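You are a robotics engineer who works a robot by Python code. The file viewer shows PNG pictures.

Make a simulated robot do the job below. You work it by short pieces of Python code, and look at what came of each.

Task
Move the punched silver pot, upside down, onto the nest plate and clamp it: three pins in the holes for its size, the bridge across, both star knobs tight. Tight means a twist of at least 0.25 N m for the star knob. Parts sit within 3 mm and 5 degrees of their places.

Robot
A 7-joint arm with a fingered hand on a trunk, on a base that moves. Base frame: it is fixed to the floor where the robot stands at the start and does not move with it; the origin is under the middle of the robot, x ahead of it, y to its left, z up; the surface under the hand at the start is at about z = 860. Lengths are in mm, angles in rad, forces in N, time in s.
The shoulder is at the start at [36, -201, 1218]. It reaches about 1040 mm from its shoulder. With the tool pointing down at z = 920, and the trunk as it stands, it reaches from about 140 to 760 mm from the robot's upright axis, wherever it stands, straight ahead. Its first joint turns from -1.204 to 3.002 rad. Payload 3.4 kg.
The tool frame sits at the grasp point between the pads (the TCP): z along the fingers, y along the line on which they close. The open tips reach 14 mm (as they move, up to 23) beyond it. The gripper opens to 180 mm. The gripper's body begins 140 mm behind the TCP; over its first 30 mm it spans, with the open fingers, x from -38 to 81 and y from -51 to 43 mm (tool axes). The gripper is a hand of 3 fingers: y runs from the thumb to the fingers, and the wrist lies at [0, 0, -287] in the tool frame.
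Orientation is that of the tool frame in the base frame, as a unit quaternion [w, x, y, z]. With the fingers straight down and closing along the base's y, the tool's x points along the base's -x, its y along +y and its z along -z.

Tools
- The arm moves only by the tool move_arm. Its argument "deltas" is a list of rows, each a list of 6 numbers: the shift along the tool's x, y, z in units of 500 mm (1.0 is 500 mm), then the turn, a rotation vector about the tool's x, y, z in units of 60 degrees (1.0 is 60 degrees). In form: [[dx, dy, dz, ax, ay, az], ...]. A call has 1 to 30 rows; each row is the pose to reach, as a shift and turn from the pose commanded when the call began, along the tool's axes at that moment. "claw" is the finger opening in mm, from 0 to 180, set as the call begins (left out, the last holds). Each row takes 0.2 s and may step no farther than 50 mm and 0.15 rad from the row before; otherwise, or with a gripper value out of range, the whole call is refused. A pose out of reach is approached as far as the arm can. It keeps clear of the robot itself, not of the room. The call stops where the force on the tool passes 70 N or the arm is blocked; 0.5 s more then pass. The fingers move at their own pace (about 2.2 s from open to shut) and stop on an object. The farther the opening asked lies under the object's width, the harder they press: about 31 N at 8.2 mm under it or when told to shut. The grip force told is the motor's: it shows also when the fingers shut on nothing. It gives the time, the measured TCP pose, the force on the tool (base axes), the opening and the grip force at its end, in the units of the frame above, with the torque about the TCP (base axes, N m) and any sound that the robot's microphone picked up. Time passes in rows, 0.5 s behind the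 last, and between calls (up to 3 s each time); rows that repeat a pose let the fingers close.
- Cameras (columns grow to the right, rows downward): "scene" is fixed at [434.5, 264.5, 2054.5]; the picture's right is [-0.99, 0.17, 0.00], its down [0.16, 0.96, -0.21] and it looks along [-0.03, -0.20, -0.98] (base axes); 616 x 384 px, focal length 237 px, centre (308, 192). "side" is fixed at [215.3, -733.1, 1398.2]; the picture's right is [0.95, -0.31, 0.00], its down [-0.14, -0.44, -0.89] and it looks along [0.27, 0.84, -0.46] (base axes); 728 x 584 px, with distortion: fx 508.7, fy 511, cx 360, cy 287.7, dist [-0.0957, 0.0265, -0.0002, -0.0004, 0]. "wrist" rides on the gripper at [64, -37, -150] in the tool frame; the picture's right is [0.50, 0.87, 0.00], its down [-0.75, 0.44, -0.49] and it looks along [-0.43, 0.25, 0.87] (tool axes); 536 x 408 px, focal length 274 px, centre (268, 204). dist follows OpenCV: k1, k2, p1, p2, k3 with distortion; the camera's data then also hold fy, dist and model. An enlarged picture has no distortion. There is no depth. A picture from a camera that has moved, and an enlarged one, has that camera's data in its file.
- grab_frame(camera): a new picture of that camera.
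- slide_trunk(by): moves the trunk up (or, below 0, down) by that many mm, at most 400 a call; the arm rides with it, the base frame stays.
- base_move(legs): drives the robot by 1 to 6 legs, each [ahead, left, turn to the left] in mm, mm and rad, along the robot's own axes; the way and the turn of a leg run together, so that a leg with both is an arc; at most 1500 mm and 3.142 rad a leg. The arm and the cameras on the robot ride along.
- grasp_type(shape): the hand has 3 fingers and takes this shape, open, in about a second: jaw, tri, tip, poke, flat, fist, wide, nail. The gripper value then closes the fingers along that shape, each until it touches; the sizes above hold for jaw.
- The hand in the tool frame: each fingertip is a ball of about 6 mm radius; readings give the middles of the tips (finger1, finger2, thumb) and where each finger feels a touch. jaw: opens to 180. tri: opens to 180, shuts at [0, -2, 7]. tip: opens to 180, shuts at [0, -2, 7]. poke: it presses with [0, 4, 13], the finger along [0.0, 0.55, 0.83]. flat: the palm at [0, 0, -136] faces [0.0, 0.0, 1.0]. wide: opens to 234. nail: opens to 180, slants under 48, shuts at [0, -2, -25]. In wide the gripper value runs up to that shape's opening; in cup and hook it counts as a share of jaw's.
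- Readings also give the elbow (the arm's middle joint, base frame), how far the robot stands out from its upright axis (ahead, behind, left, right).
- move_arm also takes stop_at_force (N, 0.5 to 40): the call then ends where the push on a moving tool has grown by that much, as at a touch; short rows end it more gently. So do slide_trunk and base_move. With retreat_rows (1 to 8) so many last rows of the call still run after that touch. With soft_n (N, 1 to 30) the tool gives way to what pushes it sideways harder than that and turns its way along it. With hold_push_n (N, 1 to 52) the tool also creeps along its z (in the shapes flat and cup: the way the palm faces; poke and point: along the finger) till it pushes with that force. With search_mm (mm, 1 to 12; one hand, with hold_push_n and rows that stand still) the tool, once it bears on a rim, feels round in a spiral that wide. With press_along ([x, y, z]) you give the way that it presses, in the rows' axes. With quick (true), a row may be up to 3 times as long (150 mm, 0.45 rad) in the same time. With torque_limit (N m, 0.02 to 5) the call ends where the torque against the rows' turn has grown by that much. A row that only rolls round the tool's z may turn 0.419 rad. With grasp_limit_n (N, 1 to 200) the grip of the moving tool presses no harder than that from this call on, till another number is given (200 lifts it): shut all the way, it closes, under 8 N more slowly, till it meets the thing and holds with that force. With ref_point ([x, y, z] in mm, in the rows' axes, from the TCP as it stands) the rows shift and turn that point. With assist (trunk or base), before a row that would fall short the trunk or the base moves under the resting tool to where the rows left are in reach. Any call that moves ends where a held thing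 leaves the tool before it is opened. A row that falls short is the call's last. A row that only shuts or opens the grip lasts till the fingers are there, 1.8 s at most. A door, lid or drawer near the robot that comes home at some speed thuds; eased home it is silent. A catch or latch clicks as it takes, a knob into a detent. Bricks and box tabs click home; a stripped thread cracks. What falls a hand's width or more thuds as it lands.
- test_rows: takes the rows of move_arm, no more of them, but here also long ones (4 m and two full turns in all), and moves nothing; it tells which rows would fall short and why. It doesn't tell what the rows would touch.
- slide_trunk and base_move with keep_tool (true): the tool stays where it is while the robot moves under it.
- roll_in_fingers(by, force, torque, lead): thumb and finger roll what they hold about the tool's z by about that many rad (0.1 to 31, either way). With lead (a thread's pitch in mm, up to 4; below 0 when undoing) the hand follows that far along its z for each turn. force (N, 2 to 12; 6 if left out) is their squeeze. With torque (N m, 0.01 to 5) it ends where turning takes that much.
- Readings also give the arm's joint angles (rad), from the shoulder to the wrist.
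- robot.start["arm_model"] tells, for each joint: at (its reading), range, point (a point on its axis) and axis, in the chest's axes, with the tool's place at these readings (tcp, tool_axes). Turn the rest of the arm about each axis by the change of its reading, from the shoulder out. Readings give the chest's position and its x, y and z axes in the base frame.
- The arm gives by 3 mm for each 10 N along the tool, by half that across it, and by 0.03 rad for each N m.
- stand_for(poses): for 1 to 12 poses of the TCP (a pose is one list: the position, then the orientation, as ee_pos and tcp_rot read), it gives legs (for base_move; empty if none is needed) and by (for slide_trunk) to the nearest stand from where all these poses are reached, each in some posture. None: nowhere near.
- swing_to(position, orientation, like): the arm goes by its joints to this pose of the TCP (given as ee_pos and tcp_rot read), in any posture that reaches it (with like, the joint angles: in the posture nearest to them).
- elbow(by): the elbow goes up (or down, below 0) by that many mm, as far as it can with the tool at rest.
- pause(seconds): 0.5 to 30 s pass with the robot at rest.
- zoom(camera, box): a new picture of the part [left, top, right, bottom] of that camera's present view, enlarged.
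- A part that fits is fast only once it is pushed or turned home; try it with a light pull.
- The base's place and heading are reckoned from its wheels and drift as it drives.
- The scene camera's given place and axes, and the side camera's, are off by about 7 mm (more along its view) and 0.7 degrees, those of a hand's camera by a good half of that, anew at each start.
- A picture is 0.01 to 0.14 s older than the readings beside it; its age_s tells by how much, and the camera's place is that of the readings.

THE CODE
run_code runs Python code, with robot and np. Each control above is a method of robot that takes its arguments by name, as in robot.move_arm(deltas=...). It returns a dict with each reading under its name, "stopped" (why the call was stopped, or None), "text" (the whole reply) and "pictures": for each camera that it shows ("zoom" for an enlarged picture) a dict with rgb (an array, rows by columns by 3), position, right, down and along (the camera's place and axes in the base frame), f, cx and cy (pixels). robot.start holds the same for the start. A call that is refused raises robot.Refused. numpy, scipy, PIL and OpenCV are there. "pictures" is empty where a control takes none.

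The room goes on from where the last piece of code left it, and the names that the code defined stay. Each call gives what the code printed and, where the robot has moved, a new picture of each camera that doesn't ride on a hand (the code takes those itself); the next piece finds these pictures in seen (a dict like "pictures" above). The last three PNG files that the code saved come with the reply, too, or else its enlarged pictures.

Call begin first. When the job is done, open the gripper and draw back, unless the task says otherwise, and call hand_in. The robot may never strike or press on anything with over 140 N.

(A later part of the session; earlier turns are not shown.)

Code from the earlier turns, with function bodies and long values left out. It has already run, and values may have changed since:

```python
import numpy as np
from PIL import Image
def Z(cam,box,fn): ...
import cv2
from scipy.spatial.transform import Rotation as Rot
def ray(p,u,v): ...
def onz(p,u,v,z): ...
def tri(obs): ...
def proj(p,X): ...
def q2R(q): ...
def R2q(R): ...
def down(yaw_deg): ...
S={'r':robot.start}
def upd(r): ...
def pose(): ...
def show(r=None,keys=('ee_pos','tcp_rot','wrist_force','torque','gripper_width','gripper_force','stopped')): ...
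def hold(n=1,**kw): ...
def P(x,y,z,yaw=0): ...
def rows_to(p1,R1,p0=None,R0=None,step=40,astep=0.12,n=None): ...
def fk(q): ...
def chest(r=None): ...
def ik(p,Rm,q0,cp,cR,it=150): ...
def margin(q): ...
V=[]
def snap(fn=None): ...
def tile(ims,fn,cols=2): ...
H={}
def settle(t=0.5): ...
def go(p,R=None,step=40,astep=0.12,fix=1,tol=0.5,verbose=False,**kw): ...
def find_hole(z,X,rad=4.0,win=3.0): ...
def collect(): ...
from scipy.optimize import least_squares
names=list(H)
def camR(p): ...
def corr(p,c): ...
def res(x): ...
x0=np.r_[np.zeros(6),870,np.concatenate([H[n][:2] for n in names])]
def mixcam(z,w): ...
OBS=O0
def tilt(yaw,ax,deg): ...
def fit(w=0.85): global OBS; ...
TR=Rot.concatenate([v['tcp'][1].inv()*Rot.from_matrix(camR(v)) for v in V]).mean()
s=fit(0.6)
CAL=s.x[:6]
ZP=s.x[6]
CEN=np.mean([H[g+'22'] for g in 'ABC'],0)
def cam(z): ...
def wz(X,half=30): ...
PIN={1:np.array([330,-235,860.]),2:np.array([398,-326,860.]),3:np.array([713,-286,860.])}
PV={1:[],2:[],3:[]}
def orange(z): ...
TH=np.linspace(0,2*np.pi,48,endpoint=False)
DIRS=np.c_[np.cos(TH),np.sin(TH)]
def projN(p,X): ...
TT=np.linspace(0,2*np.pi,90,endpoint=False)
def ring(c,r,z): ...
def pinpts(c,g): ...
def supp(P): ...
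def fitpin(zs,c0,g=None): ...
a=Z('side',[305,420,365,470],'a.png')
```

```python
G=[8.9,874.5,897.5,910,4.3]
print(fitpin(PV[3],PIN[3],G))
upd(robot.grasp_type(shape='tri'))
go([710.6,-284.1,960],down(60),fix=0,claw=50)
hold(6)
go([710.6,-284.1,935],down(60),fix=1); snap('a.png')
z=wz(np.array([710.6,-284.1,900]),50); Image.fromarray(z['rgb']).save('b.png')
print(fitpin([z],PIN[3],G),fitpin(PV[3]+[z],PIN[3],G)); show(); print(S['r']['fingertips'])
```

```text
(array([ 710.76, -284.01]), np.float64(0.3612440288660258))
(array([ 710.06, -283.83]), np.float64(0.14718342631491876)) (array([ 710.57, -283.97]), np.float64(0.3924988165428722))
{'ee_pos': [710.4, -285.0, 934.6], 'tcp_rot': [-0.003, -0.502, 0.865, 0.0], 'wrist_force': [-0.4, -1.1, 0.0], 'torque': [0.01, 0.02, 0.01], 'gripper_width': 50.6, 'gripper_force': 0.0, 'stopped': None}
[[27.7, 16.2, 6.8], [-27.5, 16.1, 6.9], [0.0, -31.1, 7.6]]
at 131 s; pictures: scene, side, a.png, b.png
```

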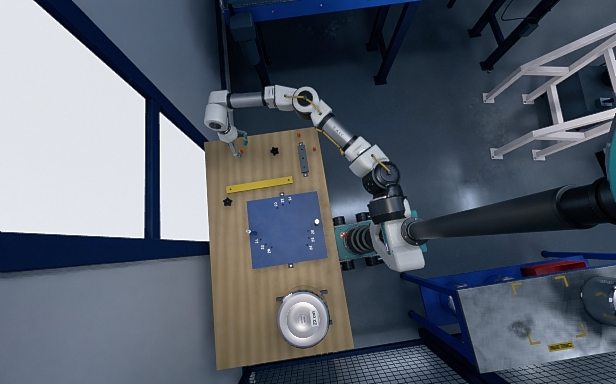

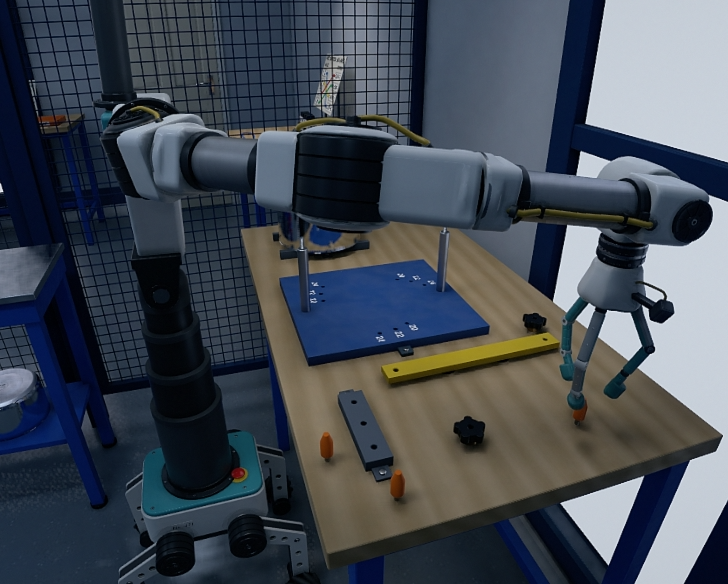

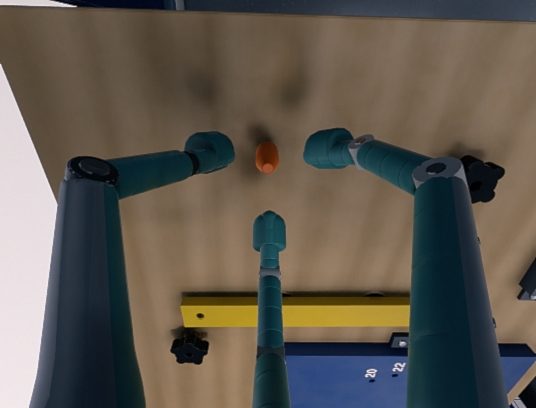

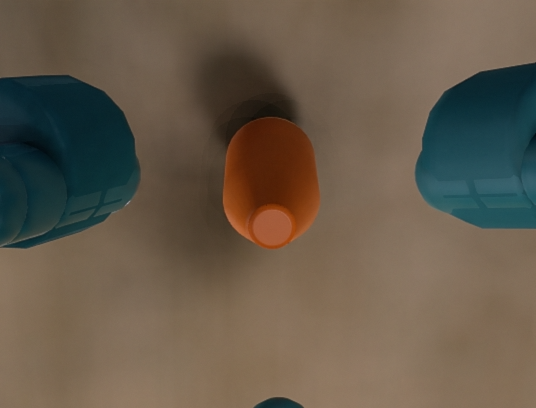

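```python
def wzr(X,half=30):
    p=cam(V[-1]); u,v=proj(p,X)
    u=np.clip(u,half*1.314,536-half*1.314); v=np.clip(v,half,408-half)
    z=dict(robot.zoom(camera='wrist',box=[float(u-half*1.314),float(v-half),float(u+half*1.314),float(v+half)])['pictures']['zoom']); z['tcp']=pose()
    return corr(mixcam(z,1.0),CAL)
def mark(z,pts,col=(0,255,0)):
    im=z['rgb'].copy()
    for q in projN(z,np.atleast_2d(pts)): cv2.circle(im,(int(q[0]),int(q[1])),1,col,-1)
    return im
def shift(d,n=1,**kw):
    R0=pose()[1]; dd=R0.inv().apply(np.array(d,float))
    return upd(robot.move_arm(deltas=[list(np.r_[dd*(i+1)/n/500,0,0,0]) for i in range(n)],**kw))
go([710.5,-284.0,898],down(60),fix=0,step=10,claw=36); hold(3)
snap(); z=wzr(np.array([710.6,-284.1,895]),45)
c,e=fitpin([z],PIN[3],G); p0,R0=pose()
print('pin-tcp',c-p0[:2],e); show(); print(S['r']['fingertips'])
tips=p0+R0.apply(np.array(S['r']['fingertips']))
Image.fromarray(mark(z,np.vstack([ring(t,6,t[2]) for t in tips]+[ring(c,9,891)]))).save('a.png')
Z('side',[540,370,630,440],'b.png');
```

```text
pin-tcp [-0.99  0.07] 0.1687621713969708
{'ee_pos': [711.6, -284.5, 901.1], 'tcp_rot': [-0.001, -0.497, 0.868, -0.001], 'wrist_force': [-0.2, 0.1, -0.4], 'torque': [0.0, 0.0, 0.01], 'gripper_width': 35.9, 'gripper_force': 0.0, 'stopped': None}
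[[21.7, 11.3, 7.5], [-20.5, 11.6, 7.3], [0.1, -24.9, 6.9]]
at 134 s; pictures: scene, side, a.png, b.png
```

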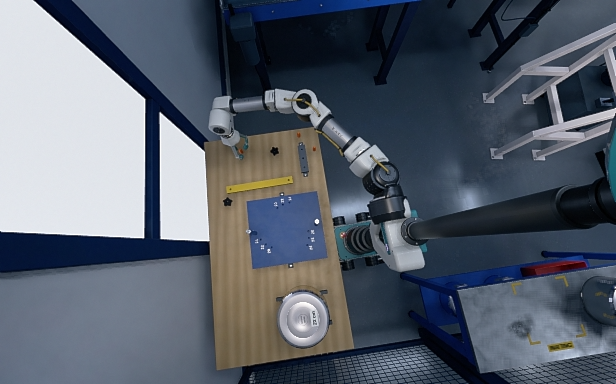

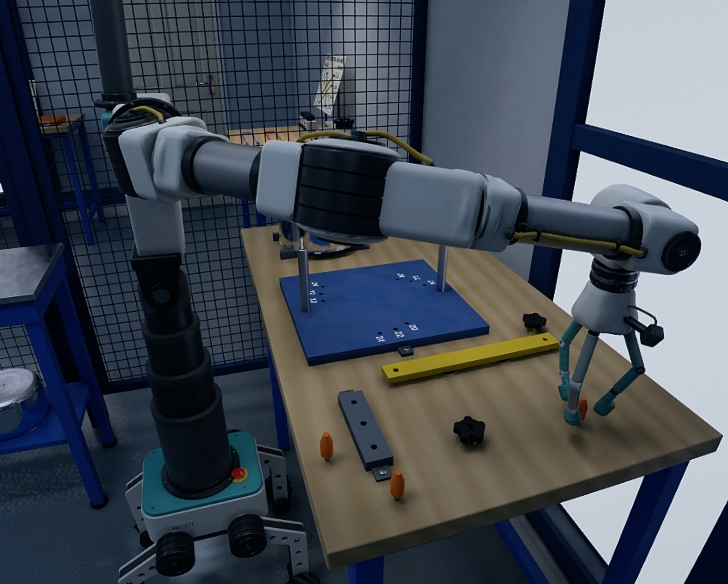

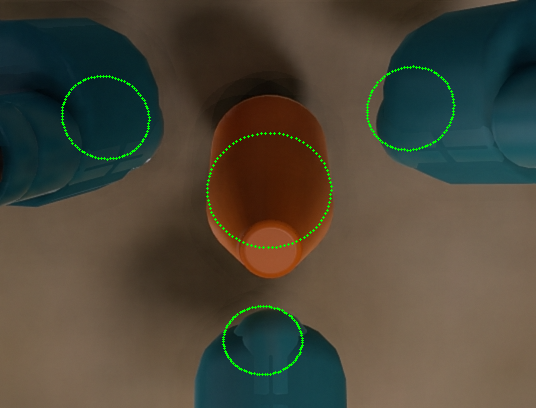

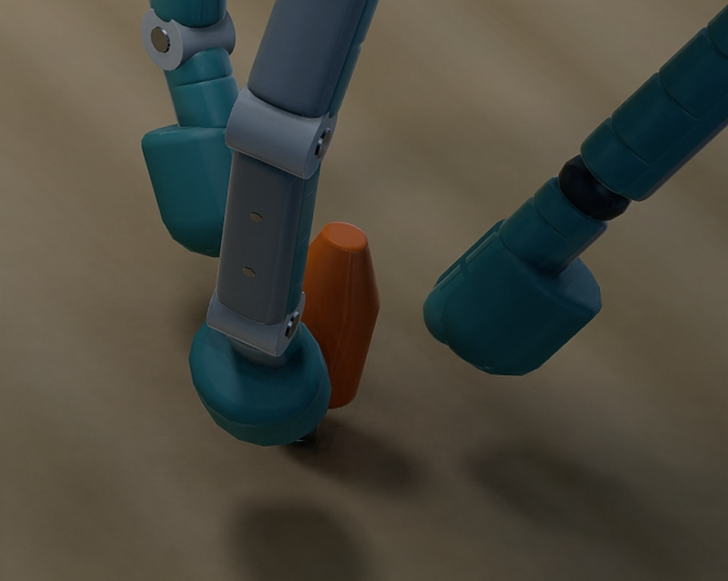

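```python
shift([0,0,-3]); snap(); z=wzr(np.array([710.6,-284.1,895]),45)
c,e=fitpin([z],PIN[3],G); p0,R0=pose(); print('pin-tcp',c-p0[:2],e); show()
r=hold(10,claw=0,grasp_limit_n=5); show(); print(r['text'])
snap(); z2_=wzr(np.array([710.6,-284.1,895]),45)
tile([z['rgb'],z2_['rgb']],'a.png')
Z('side',[540,370,630,440],'b.png');
```

```text
pin-tcp [-0.46  0.03] 0.16732589541647858
{'ee_pos': [710.5, -284.0, 898.1], 'tcp_rot': [-0.001, -0.497, 0.868, -0.001], 'wrist_force': [-0.3, 0.0, -0.3], 'torque': [-0.03, 0.01, 0.01], 'gripper_width': 35.9, 'gripper_force': 0.1, 'stopped': None}
{'ee_pos': [710.5, -284.1, 898.0], 'tcp_rot': [-0.001, -0.497, 0.868, -0.001], 'wrist_force': [0.0, -0.5, 0.4], 'torque': [0.02, -0.06, 0.02], 'gripper_width': 17.4, 'gripper_force': 4.9, 'stopped': None}
clock: 137.6
ee_pos: [710.5, -284.1, 898.0]
tcp_rot: [-0.001, -0.497, 0.868, -0.001]
wrist_force: [0.0, -0.5, 0.4]
mean force: [-0.08, -0.03, 0.24]
torque: [0.02, -0.06, 0.02]
gripper_width: 17.4
gripper_force: 4.9
shape: tri
fingertips: [[11.1, 5.8, 7.0], [-10.4, 5.4, 6.5], [-0.5, -15.1, 6.9]]
touch: [[7.5, 3.5, 6.6], [-6.8, 3.4, 7.2], [0.3, -11.9, 6.2]]
joint angles: [1.738, 1.066, -1.969, 0.923, -1.354, 1.375, 0.354]
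elbow: [357.5, -250.4, 1251.4]
joints allow a turn about the tool's z of: [2.618, -3.316]
trunk travel left (down, up): [-344.0, 199.0]
robot x, y, heading: [111.9, 274.5, 0.003]
stands out: [663.0, 270.0, 252.0, 667.0]
chest position: [127.3, 266.4, 1236.4]
chest axes: [[0.9991, 0.0011, -0.0431], [-0.0008, 1.0, 0.0063], [0.0431, -0.0063, 0.999]]
at 138 s; pictures: scene, side, a.png, b.png
```

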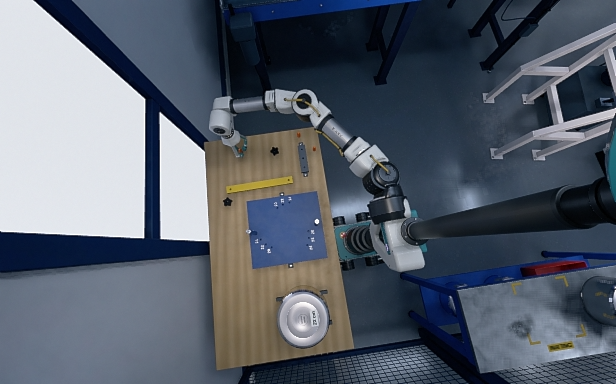

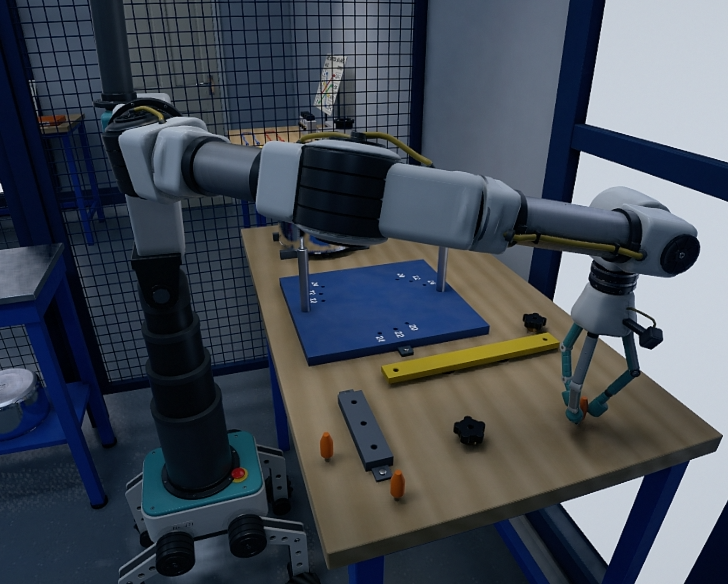

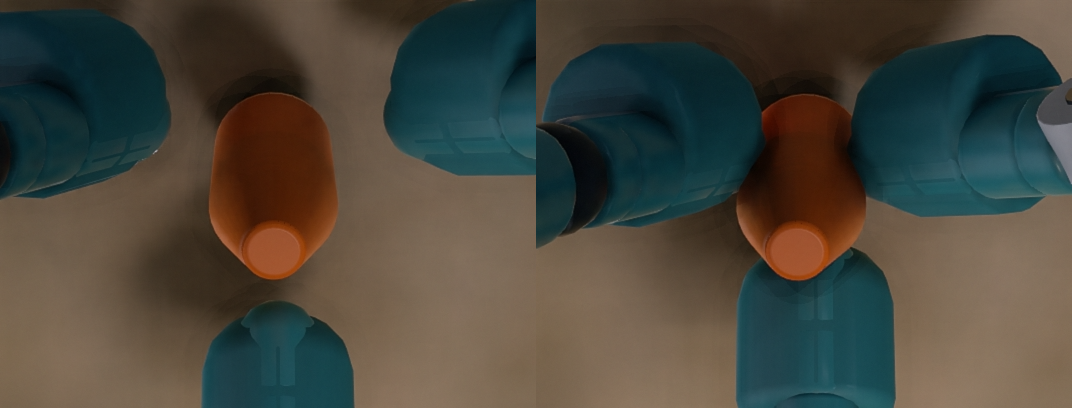

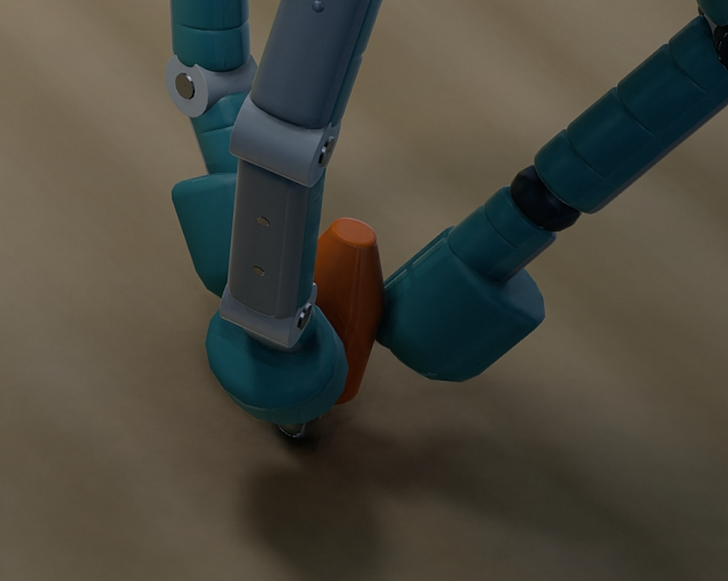

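```python
hold(4,claw=26); snap(); za=wzr(np.array([710.6,-284.1,895]),45)
c,e=fitpin([za],PIN[3],G); p0,R0=pose(); print('pin-tcp',c-p0[:2],e); show(); print(S['r']['fingertips'])
want=R0.apply([0.4,-0.8,0])[:2]; print(want)
d=(c-p0[:2])-np.array([0.9,0.0]); shift([d[0],d[1],0]); snap(); zb=wzr(np.array([710.6,-284.1,895]),45)
c,e=fitpin([zb],PIN[3],G); p0,R0=pose(); print('pin-tcp',c-p0[:2],e); show()
r=hold(8,claw=0,grasp_limit_n=5); show(); print(r['fingertips'],r.get('touch'))
snap(); zc=wzr(np.array([710.6,-284.1,895]),45)
r=hold(5,claw=0,grasp_limit_n=20); show(); print(r['fingertips'],r.get('touch'))
snap(); zd=wzr(np.array([710.6,-284.1,895]),45)
tile([za['rgb'],zb['rgb'],zc['rgb'],zd['rgb']],'a.png')
```

```text
pin-tcp [-0.06  0.01] 0.1663951713083307
{'ee_pos': [710.5, -284.1, 898.1], 'tcp_rot': [-0.001, -0.497, 0.868, -0.001], 'wrist_force': [-0.6, 0.1, 0.4], 'torque': [-0.04, 0.0, 0.03], 'gripper_width': 26.3, 'gripper_force': 0.0, 'stopped': None}
[[16.5, 9.4, 7.3], [-17.2, 9.3, 6.9], [-0.6, -18.7, 6.9]]
[ 0.49 -0.75]
pin-tcp [0.28 0.19] 0.1826569775432566
{'ee_pos': [709.8, -282.5, 898.8], 'tcp_rot': [-0.001, -0.497, 0.868, -0.001], 'wrist_force': [-0.1, 0.4, 0.1], 'torque': [0.02, 0.02, 0.02], 'gripper_width': 26.3, 'gripper_force': 0.0, 'stopped': None}
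{'ee_pos': [709.3, -282.6, 898.3], 'tcp_rot': [-0.001, -0.497, 0.868, -0.001], 'wrist_force': [-0.6, -1.3, 0.0], 'torque': [0.0, 0.02, 0.02], 'gripper_width': 16.2, 'gripper_force': 5.0, 'stopped': None}
[[10.9, 6.7, 6.7], [-11.4, 7.4, 7.2], [0.3, -14.5, 4.8]] [[6.8, 4.7, 6.4], [-7.6, 4.8, 6.8], [-0.5, -9.8, 6.6]]
{'ee_pos': [709.3, -282.5, 898.3], 'tcp_rot': [-0.001, -0.497, 0.868, -0.001], 'wrist_force': [0.3, -0.4, 0.7], 'torque': [0.0, -0.04, 0.0], 'gripper_width': 16.6, 'gripper_force': 19.5, 'stopped': None}
[[10.1, 6.2, 7.4], [-10.3, 6.8, 6.6], [-0.5, -12.5, 5.7]] [[7.2, 4.9, 7.4], [-7.7, 4.4, 6.7], [0.6, -9.0, 6.1]]
at 146 s; pictures: scene, side, a.png
```

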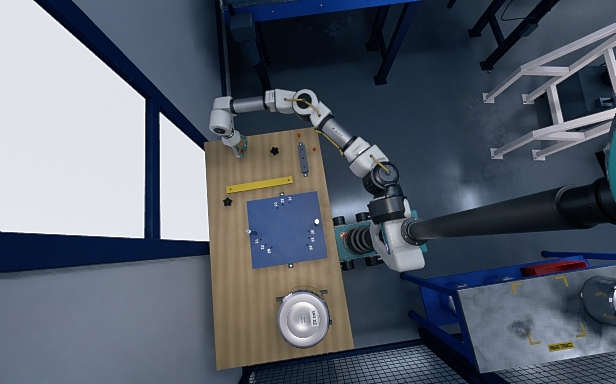

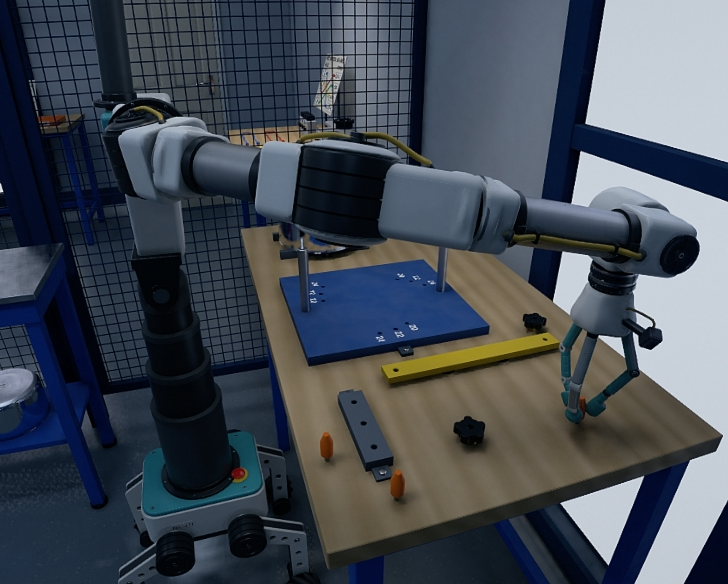

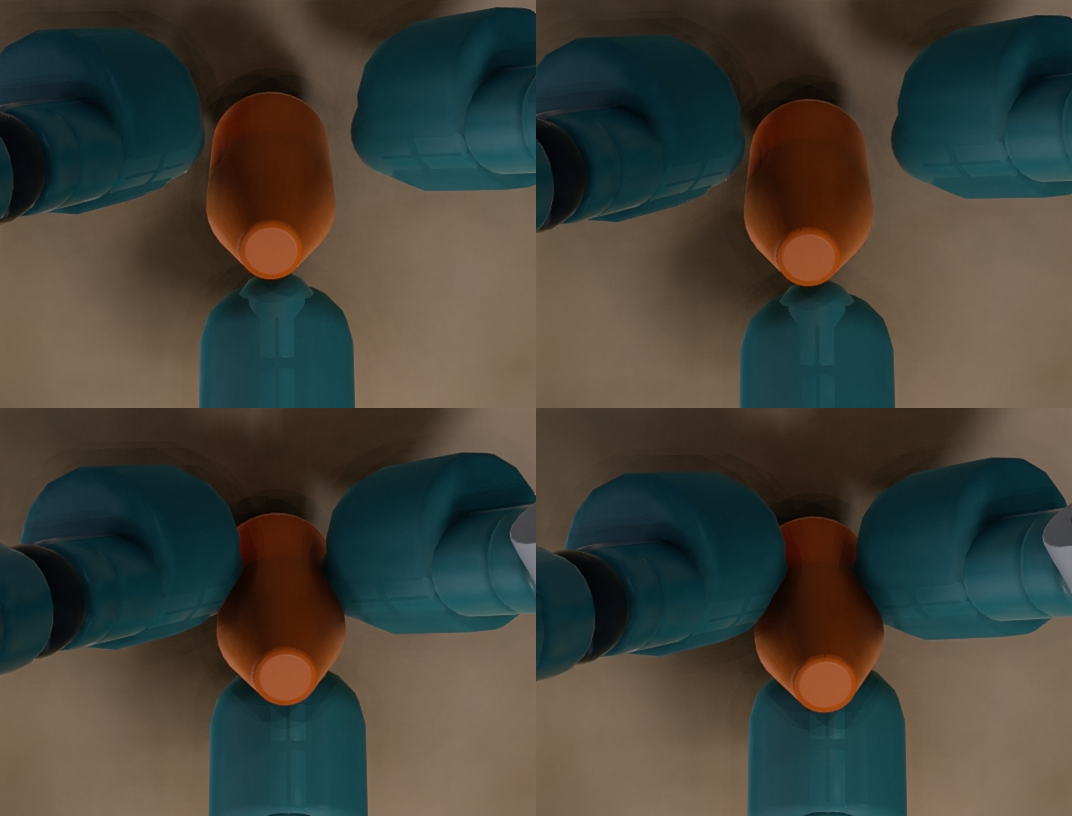

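```python
def fitheld(z,zc=7.0+0):
    # pin in tool frame; z of body bottom fixed by grasp height
    p0,R0=z['tcp']; s_=supp(orange(z))+0.5
    ang=np.degrees(np.arccos(-DIRS[:,1]))
    ok=(ang<32)|(ang>85)
    base=pinpts([0,0],G)-[0,0,891]
    def pts(x):
        Rl=Rot.from_rotvec([x[2],x[3],0])
        return p0+R0.apply(Rl.apply(base*[1,1,-1])+[x[0],x[1],zc])
    def f(x): return ((supp(projN(z,pts(x)))-s_)*175/z['f'])[ok]
    s=least_squares(f,np.zeros(4),x_scale=[1,1,.03,.03],loss='soft_l1',f_scale=0.2)
    x=s.x; Rl=Rot.from_rotvec([x[2],x[3],0])
    tip=Rl.apply([0,0,31])+[x[0],x[1],zc]
    return dict(c=x[:2],tilt=np.degrees(x[2:]),tip=tip,Rl=Rl,e=s.fun.std())
for z in (za,zb,zc,zd): f=fitheld(z); print({k:v for k,v in f.items() if k!='Rl'})
shift([0,0,60],n=6); snap(); p0,R0=pose(); ze=wzr(p0+[0,0,-3],45); f=fitheld(ze); print({k:v for k,v in f.items() if k!='Rl'}); show()
def sz(X,half=30,camera='side'):
    p=robot.start['pictures'][camera]; u,v=proj(p,X)
    if camera=='side':
        x,y=(u-p['cx'])/p['f'],(v-p['cy'])/p['f']; r2=x*x+y*y; k=1-0.0957*r2+0.0265*r2*r2; u,v=p['cx']+p['f']*x*k,p['cy']+p['fy']*y*k
    Hh,W=p['rgb'].shape[:2]; a=W/Hh
    u=np.clip(u,half*a,W-half*a); v=np.clip(v,half,Hh-half)
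    return robot.zoom(camera=camera,box=[float(u-half*a),float(v-half),float(u+half*a),float(v+half)])['pictures']['zoom']
Image.fromarray(sz(p0+[0,0,-12],35)['rgb']).save('b.png'); Image.fromarray(ze['rgb']).save('a.png')
```

```text
{'c': array([0.02, 0.04]), 'tilt': array([0.52, 0.42]), 'tip': array([ 0.25, -0.24, 38.  ]), 'e': np.float64(0.1330785081588582)}
{'c': array([-0.03, -0.29]), 'tilt': array([0.54, 0.33]), 'tip': array([ 0.15, -0.58, 38.  ]), 'e': np.float64(0.11838640640533074)}
{'c': array([-0.35,  0.53]), 'tilt': array([2.55, 0.89]), 'tip': array([ 0.13, -0.85, 37.97]), 'e': np.float64(0.12785636464529)}
{'c': array([-0.91,  1.14]), 'tilt': array([3.92, 1.25]), 'tip': array([-0.24, -0.98, 37.92]), 'e': np.float64(0.12014773221009384)}
{'c': array([-1.05,  1.22]), 'tilt': array([3.43, 0.76]), 'tip': array([-0.64, -0.63, 37.94]), 'e': np.float64(0.20979065169700548)}
{'ee_pos': [709.8, -283.7, 958.7], 'tcp_rot': [-0.001, -0.497, 0.868, -0.001], 'wrist_force': [-0.6, -0.4, 0.0], 'torque': [-0.03, -0.01, -0.02], 'gripper_width': 16.6, 'gripper_force': 19.9, 'stopped': None}
at 148 s; pictures: scene, side, b.png, a.png
```

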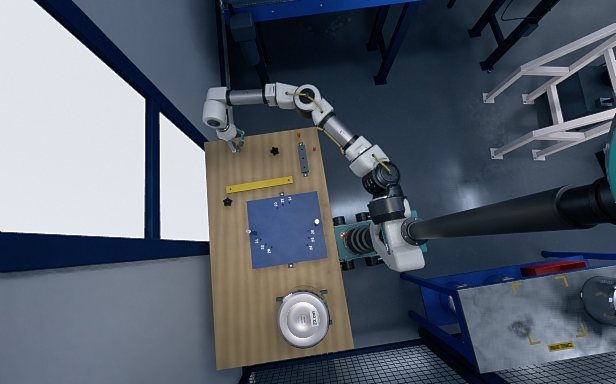

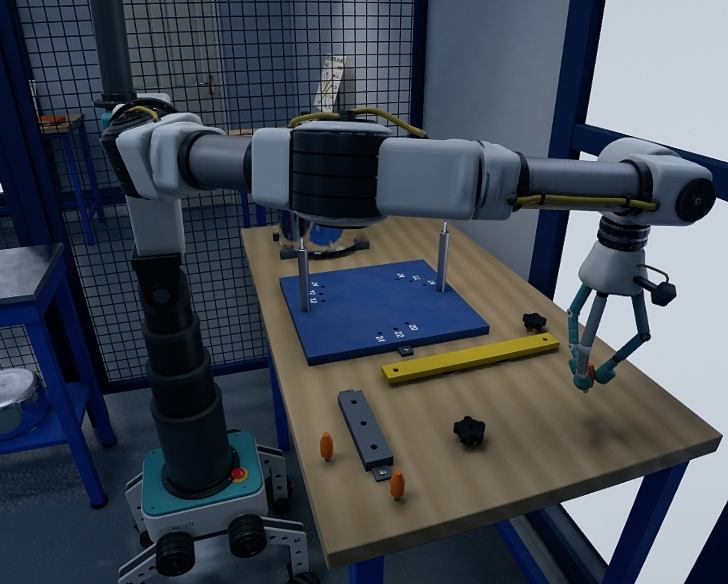

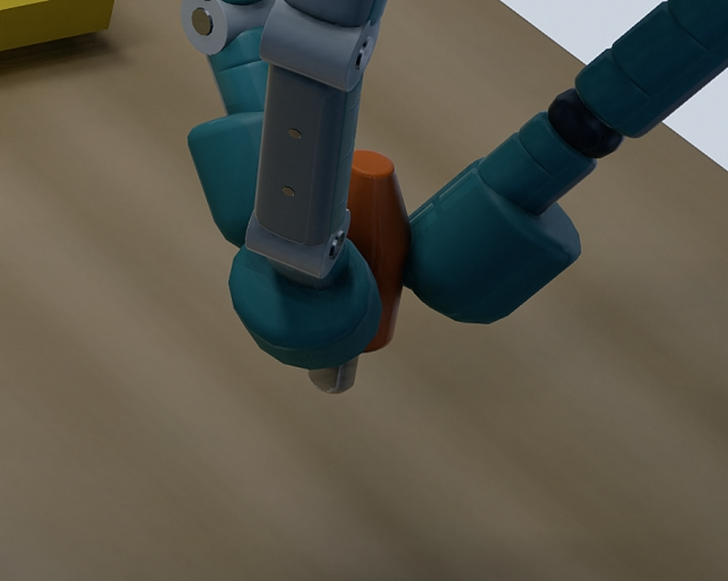

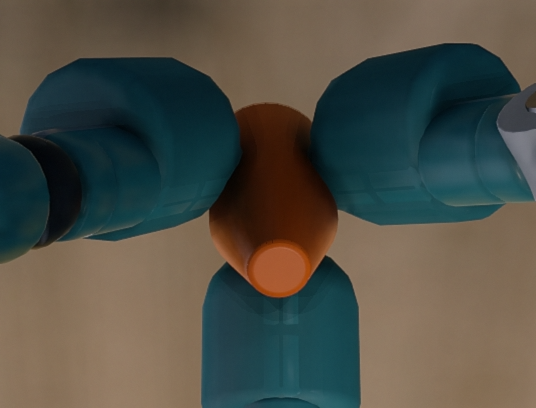

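```python
def heldpose(f,yaw,tipxyz,bias=(0.4,0.3)):
    t=np.radians(np.array(f['tilt'])-bias)
    R=down(yaw)*Rot.from_rotvec([t[0],t[1],0]).inv()
    return np.array(tipxyz,float)-R.apply(f['tip']),R
go([640,-150,1000],fix=0)
p,R=heldpose(f,60,H['A22']+[0,0,45]); go(p+[0,0,30],R,fix=0); go(p,R,fix=1); snap('a.png'); show()
z=wzr(H['A22'],55); ze=wzr(pose()[0]+[0,0,-3],45); f=fitheld(ze); print({k:v for k,v in f.items() if k!='Rl'})
for n in ('A20','A22','A24'):
    h=find_hole(z,H[n],win=1.8); print(n,h and onz(z,h[0],h[1],ZP)-H[n])
Image.fromarray(mark(z,np.vstack([ring(H[n],4.2,ZP) for n in ('A20','A22','A24')]))).save('b.png')
```

```text
{'ee_pos': [534.5, 31.7, 962.5], 'tcp_rot': [-0.011, -0.499, 0.866, 0.024], 'wrist_force': [-1.0, -0.1, 0.2], 'torque': [0.0, -0.01, 0.02], 'gripper_width': 16.6, 'gripper_force': 19.4, 'stopped': None}
{'c': array([-1.32,  0.88]), 'tilt': array([3.07, 0.63]), 'tip': array([-0.98, -0.78, 37.95]), 'e': np.float64(0.668837873785778)}
A20 None
A22 [-0.64  0.81  0.  ]
A24 [-0.85  0.86  0.  ]
at 154 s; pictures: scene, side, a.png, b.png
```

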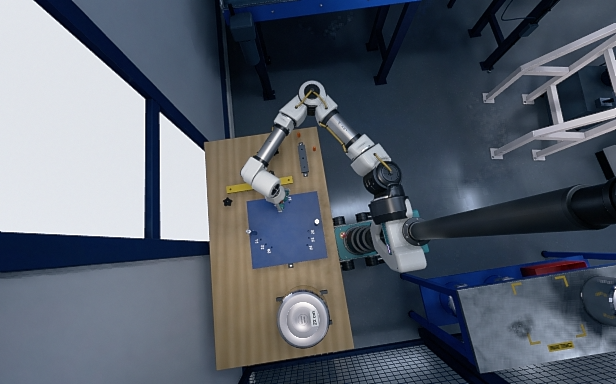

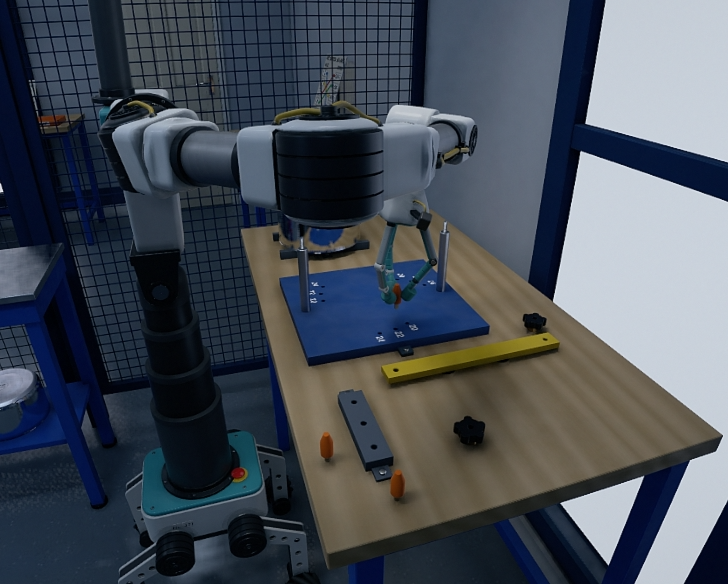

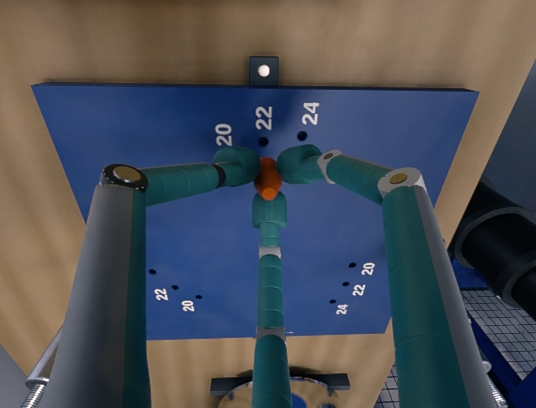

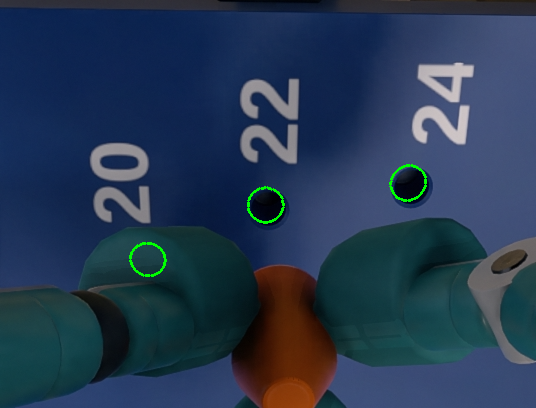

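```python
tip=np.array([-0.7,-0.65,37.9])
p0,R0=pose(); d=H['A22']+[-0.7,0.8,4]-(p0+R0.apply(tip)); print(d)
shift(d,n=5); settle(0.7); show(); p0,R0=pose(); print('tip',p0+R0.apply(tip)-H['A22'])
Image.fromarray(sz(H['A22']+[0,0,15],28)['rgb']).save('a.png')
```

```text
[  0.61   0.02 -41.28]
{'ee_pos': [533.9, 33.3, 922.3], 'tcp_rot': [-0.01, -0.5, 0.866, 0.024], 'wrist_force': [-0.3, -0.2, 0.0], 'torque': [-0.01, 0.03, -0.03], 'gripper_width': 15.8, 'gripper_force': 20.6, 'stopped': None}
tip [-1.84  2.42  5.08]
at 156 s; pictures: scene, side, a.png
```

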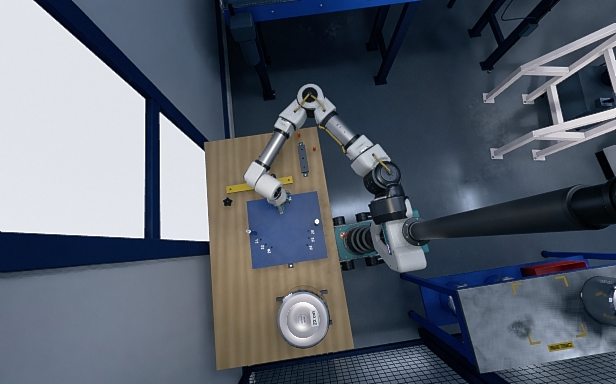

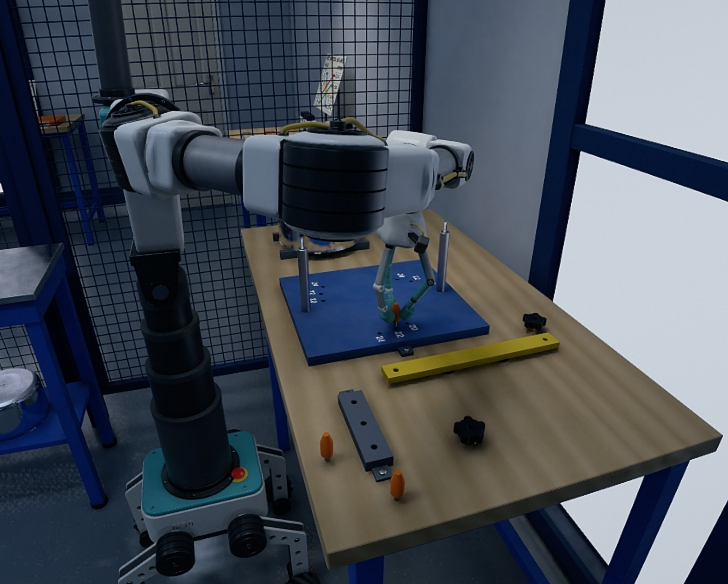

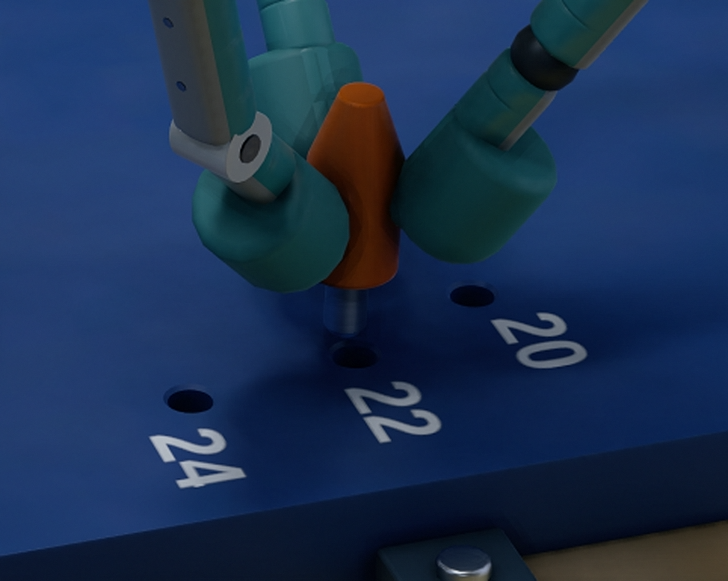

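```python
shift([1.4,-1.7,-2]); settle(0.7); p0,R0=pose(); print('tip',p0+R0.apply(tip)-H['A22'])
a=sz(H['A22']+[0,0,15],28)['rgb']
r=shift([0,0,-12],n=8,stop_at_force=5); show(); p0,R0=pose(); print('tip',p0+R0.apply(tip)-H['A22'])
b=sz(H['A22']+[0,0,15],28)['rgb']; tile([a,b],'a.png')
```

```text
tip [-0.14  0.32  2.58]
{'ee_pos': [536.6, 30.9, 907.2], 'tcp_rot': [-0.01, -0.499, 0.866, 0.025], 'wrist_force': [-1.3, 2.1, 1.4], 'torque': [0.04, 0.07, 0.05], 'gripper_width': 16.8, 'gripper_force': 19.6, 'stopped': None}
tip [  0.82   0.09 -10.02]
at 160 s; pictures: scene, side, a.png
```

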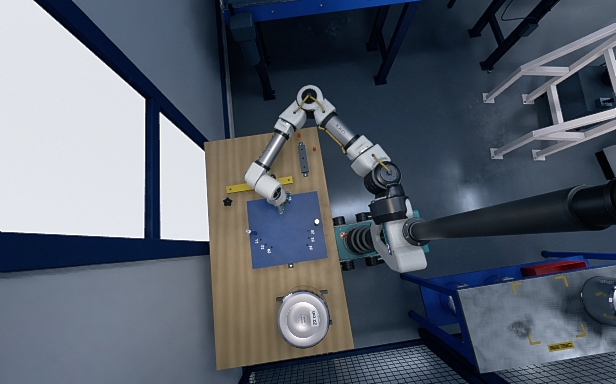

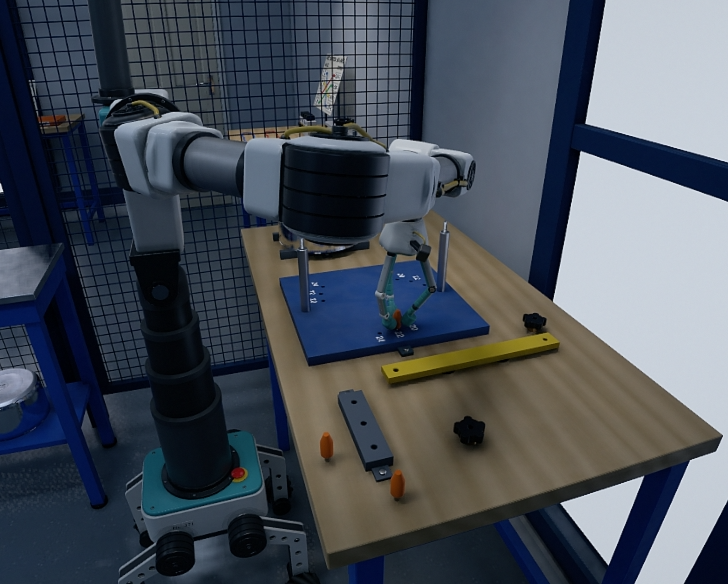

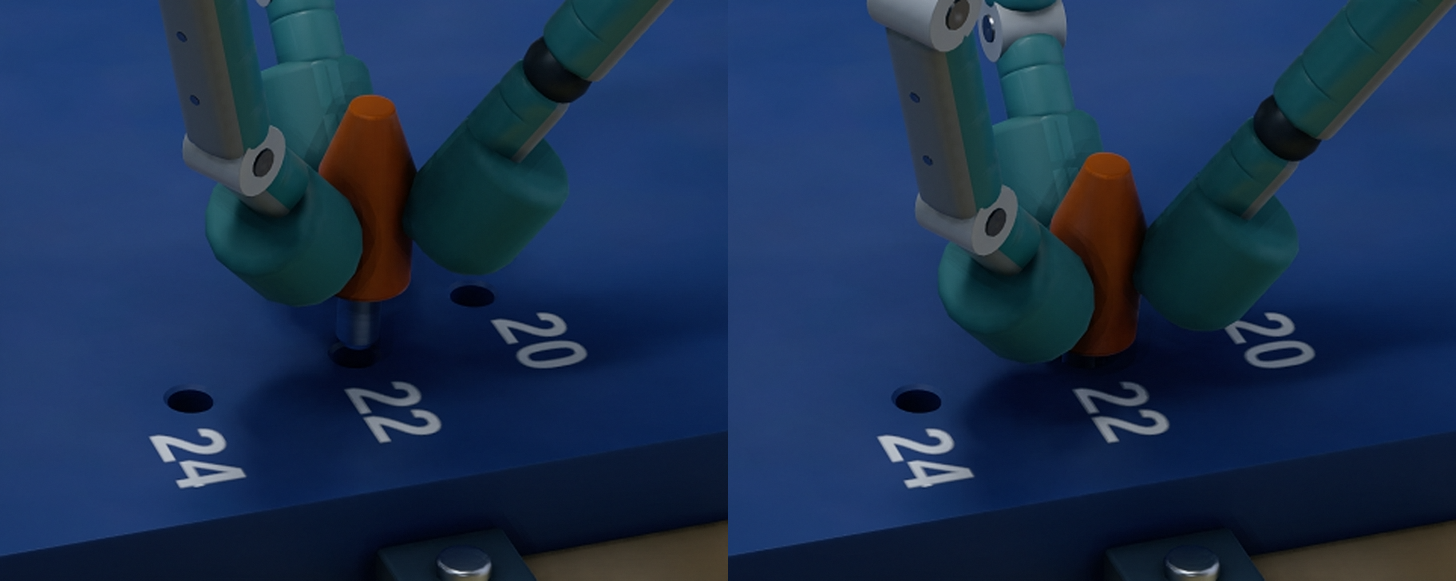

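```python
shift([-0.7,0.7,0]); show()
r=shift([0,0,-9],n=9,stop_at_force=8); show(); p0,R0=pose(); print('tip',p0+R0.apply(tip)-H['A22']); print(r.get('touch'), r['text'][-200:])
b=sz(H['A22']+[0,0,15],28)['rgb']; tile([b],'a.png',1)
```

```text
{'ee_pos': [535.2, 31.1, 907.1], 'tcp_rot': [-0.01, -0.5, 0.866, 0.024], 'wrist_force': [0.0, 1.1, -0.1], 'torque': [0.04, 0.0, -0.01], 'gripper_width': 16.4, 'gripper_force': 20.0, 'stopped': None}
{'ee_pos': [534.7, 30.7, 903.0], 'tcp_rot': [-0.009, -0.5, 0.866, 0.025], 'wrist_force': [-2.4, 1.1, 6.4], 'torque': [-0.02, -0.02, 0.03], 'gripper_width': 17.2, 'gripper_force': 19.1, 'stopped': None}
tip [ -1.01  -0.08 -14.22]
[[6.8, 3.5, 5.6], [-7.9, 3.9, 6.4], [0.3, -10.3, 6.5]] heading: [111.9, 274.5, 0.003]
stands out: [539.0, 269.0, 252.0, 615.0]
chest position: [123.5, 268.6, 1244.6]
chest axes: [[0.9993, 0.001, -0.0375], [-0.0008, 1.0, 0.0041], [0.0375, -0.0041, 0.9993]]
at 163 s; pictures: scene, side, a.png
```

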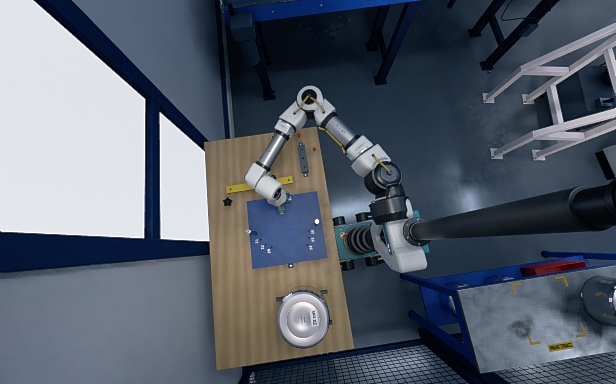

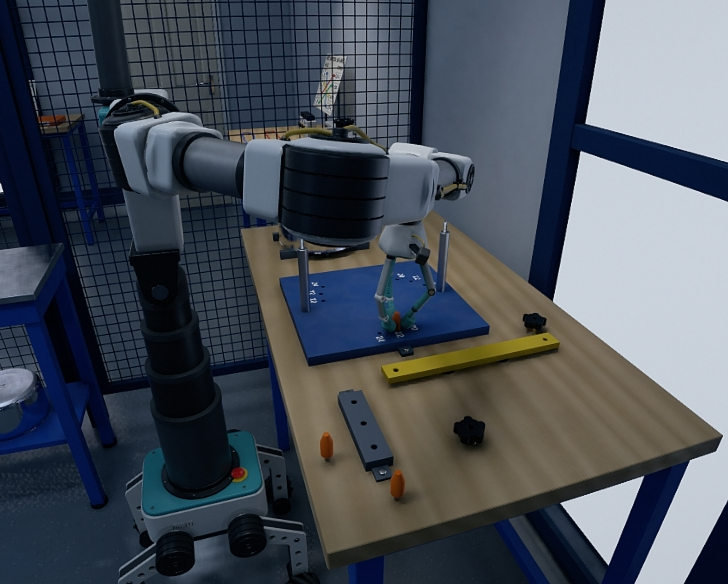

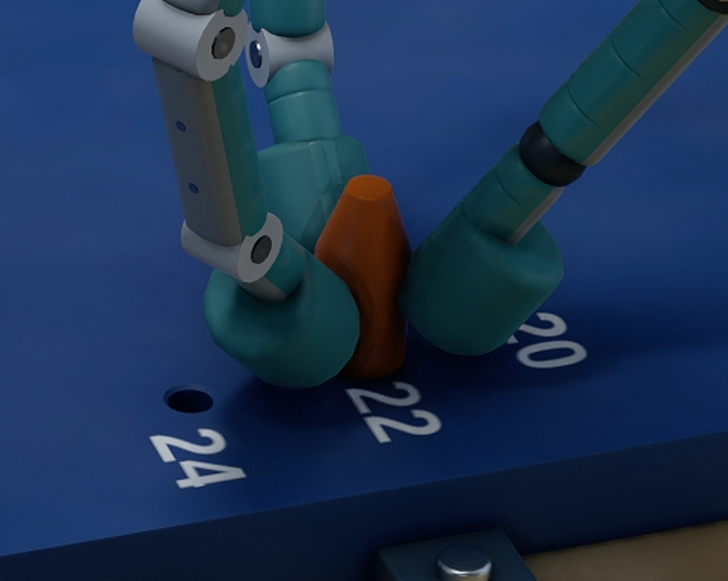

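```python
r=shift([0,0,-3],n=4,stop_at_force=7); show()
shift([0,0,3.5]); show()
hold(4,claw=40); shift([0,0,50],n=4); snap(); z=wzr(H['A22']+[0,0,18],36)
def fitseat(zs,c0):
    sp=[supp(orange(z))+0.5 for z in zs]
    def f(x):
        g=[G[0],G[1]+x[2],G[2]+x[2],G[3]+x[2],G[4]]
        return np.concatenate([(supp(projN(z,pinpts(x[:2],g)))-s_)*((np.r_[x[:2],895]-z['position'])@z['along'])/z['f'] for z,s_ in zip(zs,sp)])
    s=least_squares(f,np.r_[c0[:2],5]); return s.x[:2]-c0[:2],G[1]+s.x[2]-ZP,s.fun.std()
print(fitseat([z],H['A22']))
tile([z['rgb'],sz(H['A22']+[0,0,15],28)['rgb']],'a.png')
```

```text
{'ee_pos': [534.8, 31.1, 903.0], 'tcp_rot': [-0.011, -0.499, 0.866, 0.024], 'wrist_force': [-1.6, 1.0, 2.8], 'torque': [-0.02, 0.05, 0.01], 'gripper_width': 17.5, 'gripper_force': 19.4, 'stopped': "stopped in row 4: the force on the tool changed by as much as was asked; the commanded pose now lies on the row's line, as far along as the tool got"}
{'ee_pos': [535.5, 32.4, 904.3], 'tcp_rot': [-0.011, -0.499, 0.866, 0.024], 'wrist_force': [-0.9, -0.1, -1.1], 'torque': [-0.02, 0.01, 0.0], 'gripper_width': 16.8, 'gripper_force': 19.5, 'stopped': None}
(array([-0.81,  2.81]), np.float64(-3.840565110580883), np.float64(0.3402002872974127))
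at 170 s; pictures: scene, side, a.png
```

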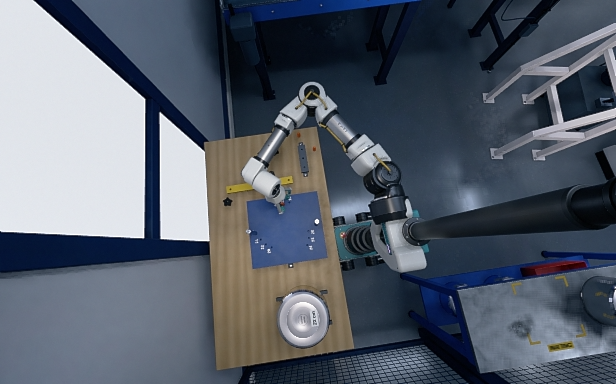

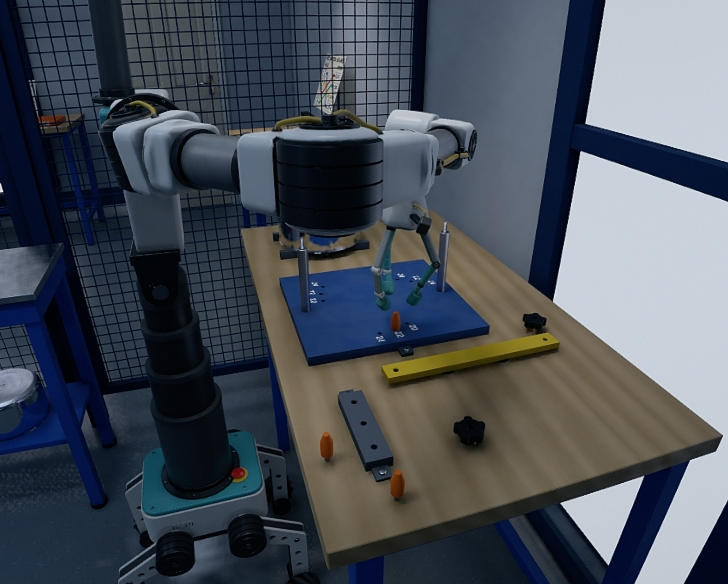

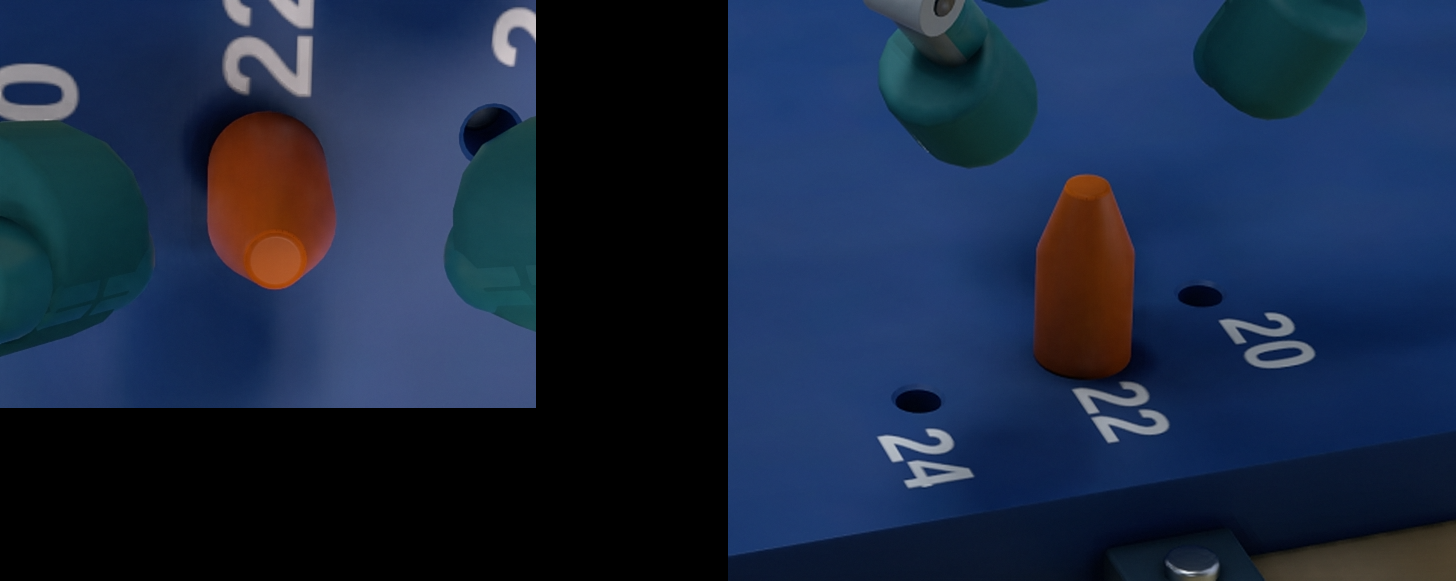

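```python
go([520,-60,1000],down(60),fix=0,claw=50)
print(robot.test_rows(deltas=rows_to([400,-345,980],down(60),n=8))['text'])
go([400,-345,980],down(60),fix=0); settle(); snap('a.png'); print(S['r']['joint angles'],S['r']['elbow'])
PV[2].append(wz(PIN[2]+[0,0,25],34)); PV[1].append(wz(PIN[1]+[0,0,25],34))
tile([PV[2][-1]['rgb'],PV[1][-1]['rgb']],'b.png')
print(fitpin(PV[2],PIN[2],G),fitpin(PV[1],PIN[1],G))
```

```text
every row is in reach
fingertips at the last pose, as now bent (base frame): [[372.0, -361.0, 972.0], [399.0, -314.0, 973.0], [427.0, -362.0, 973.0]]
[1.772, 1.915, -1.546, 1.714, -1.6, 1.744, 0.321] [47.5, -298.1, 1211.4]
(array([ 396.15, -323.41]), np.float64(0.13686846252548202)) (array([ 329.43, -230.44]), np.float64(0.128410905007832))
at 174 s; pictures: scene, side, a.png, b.png
```

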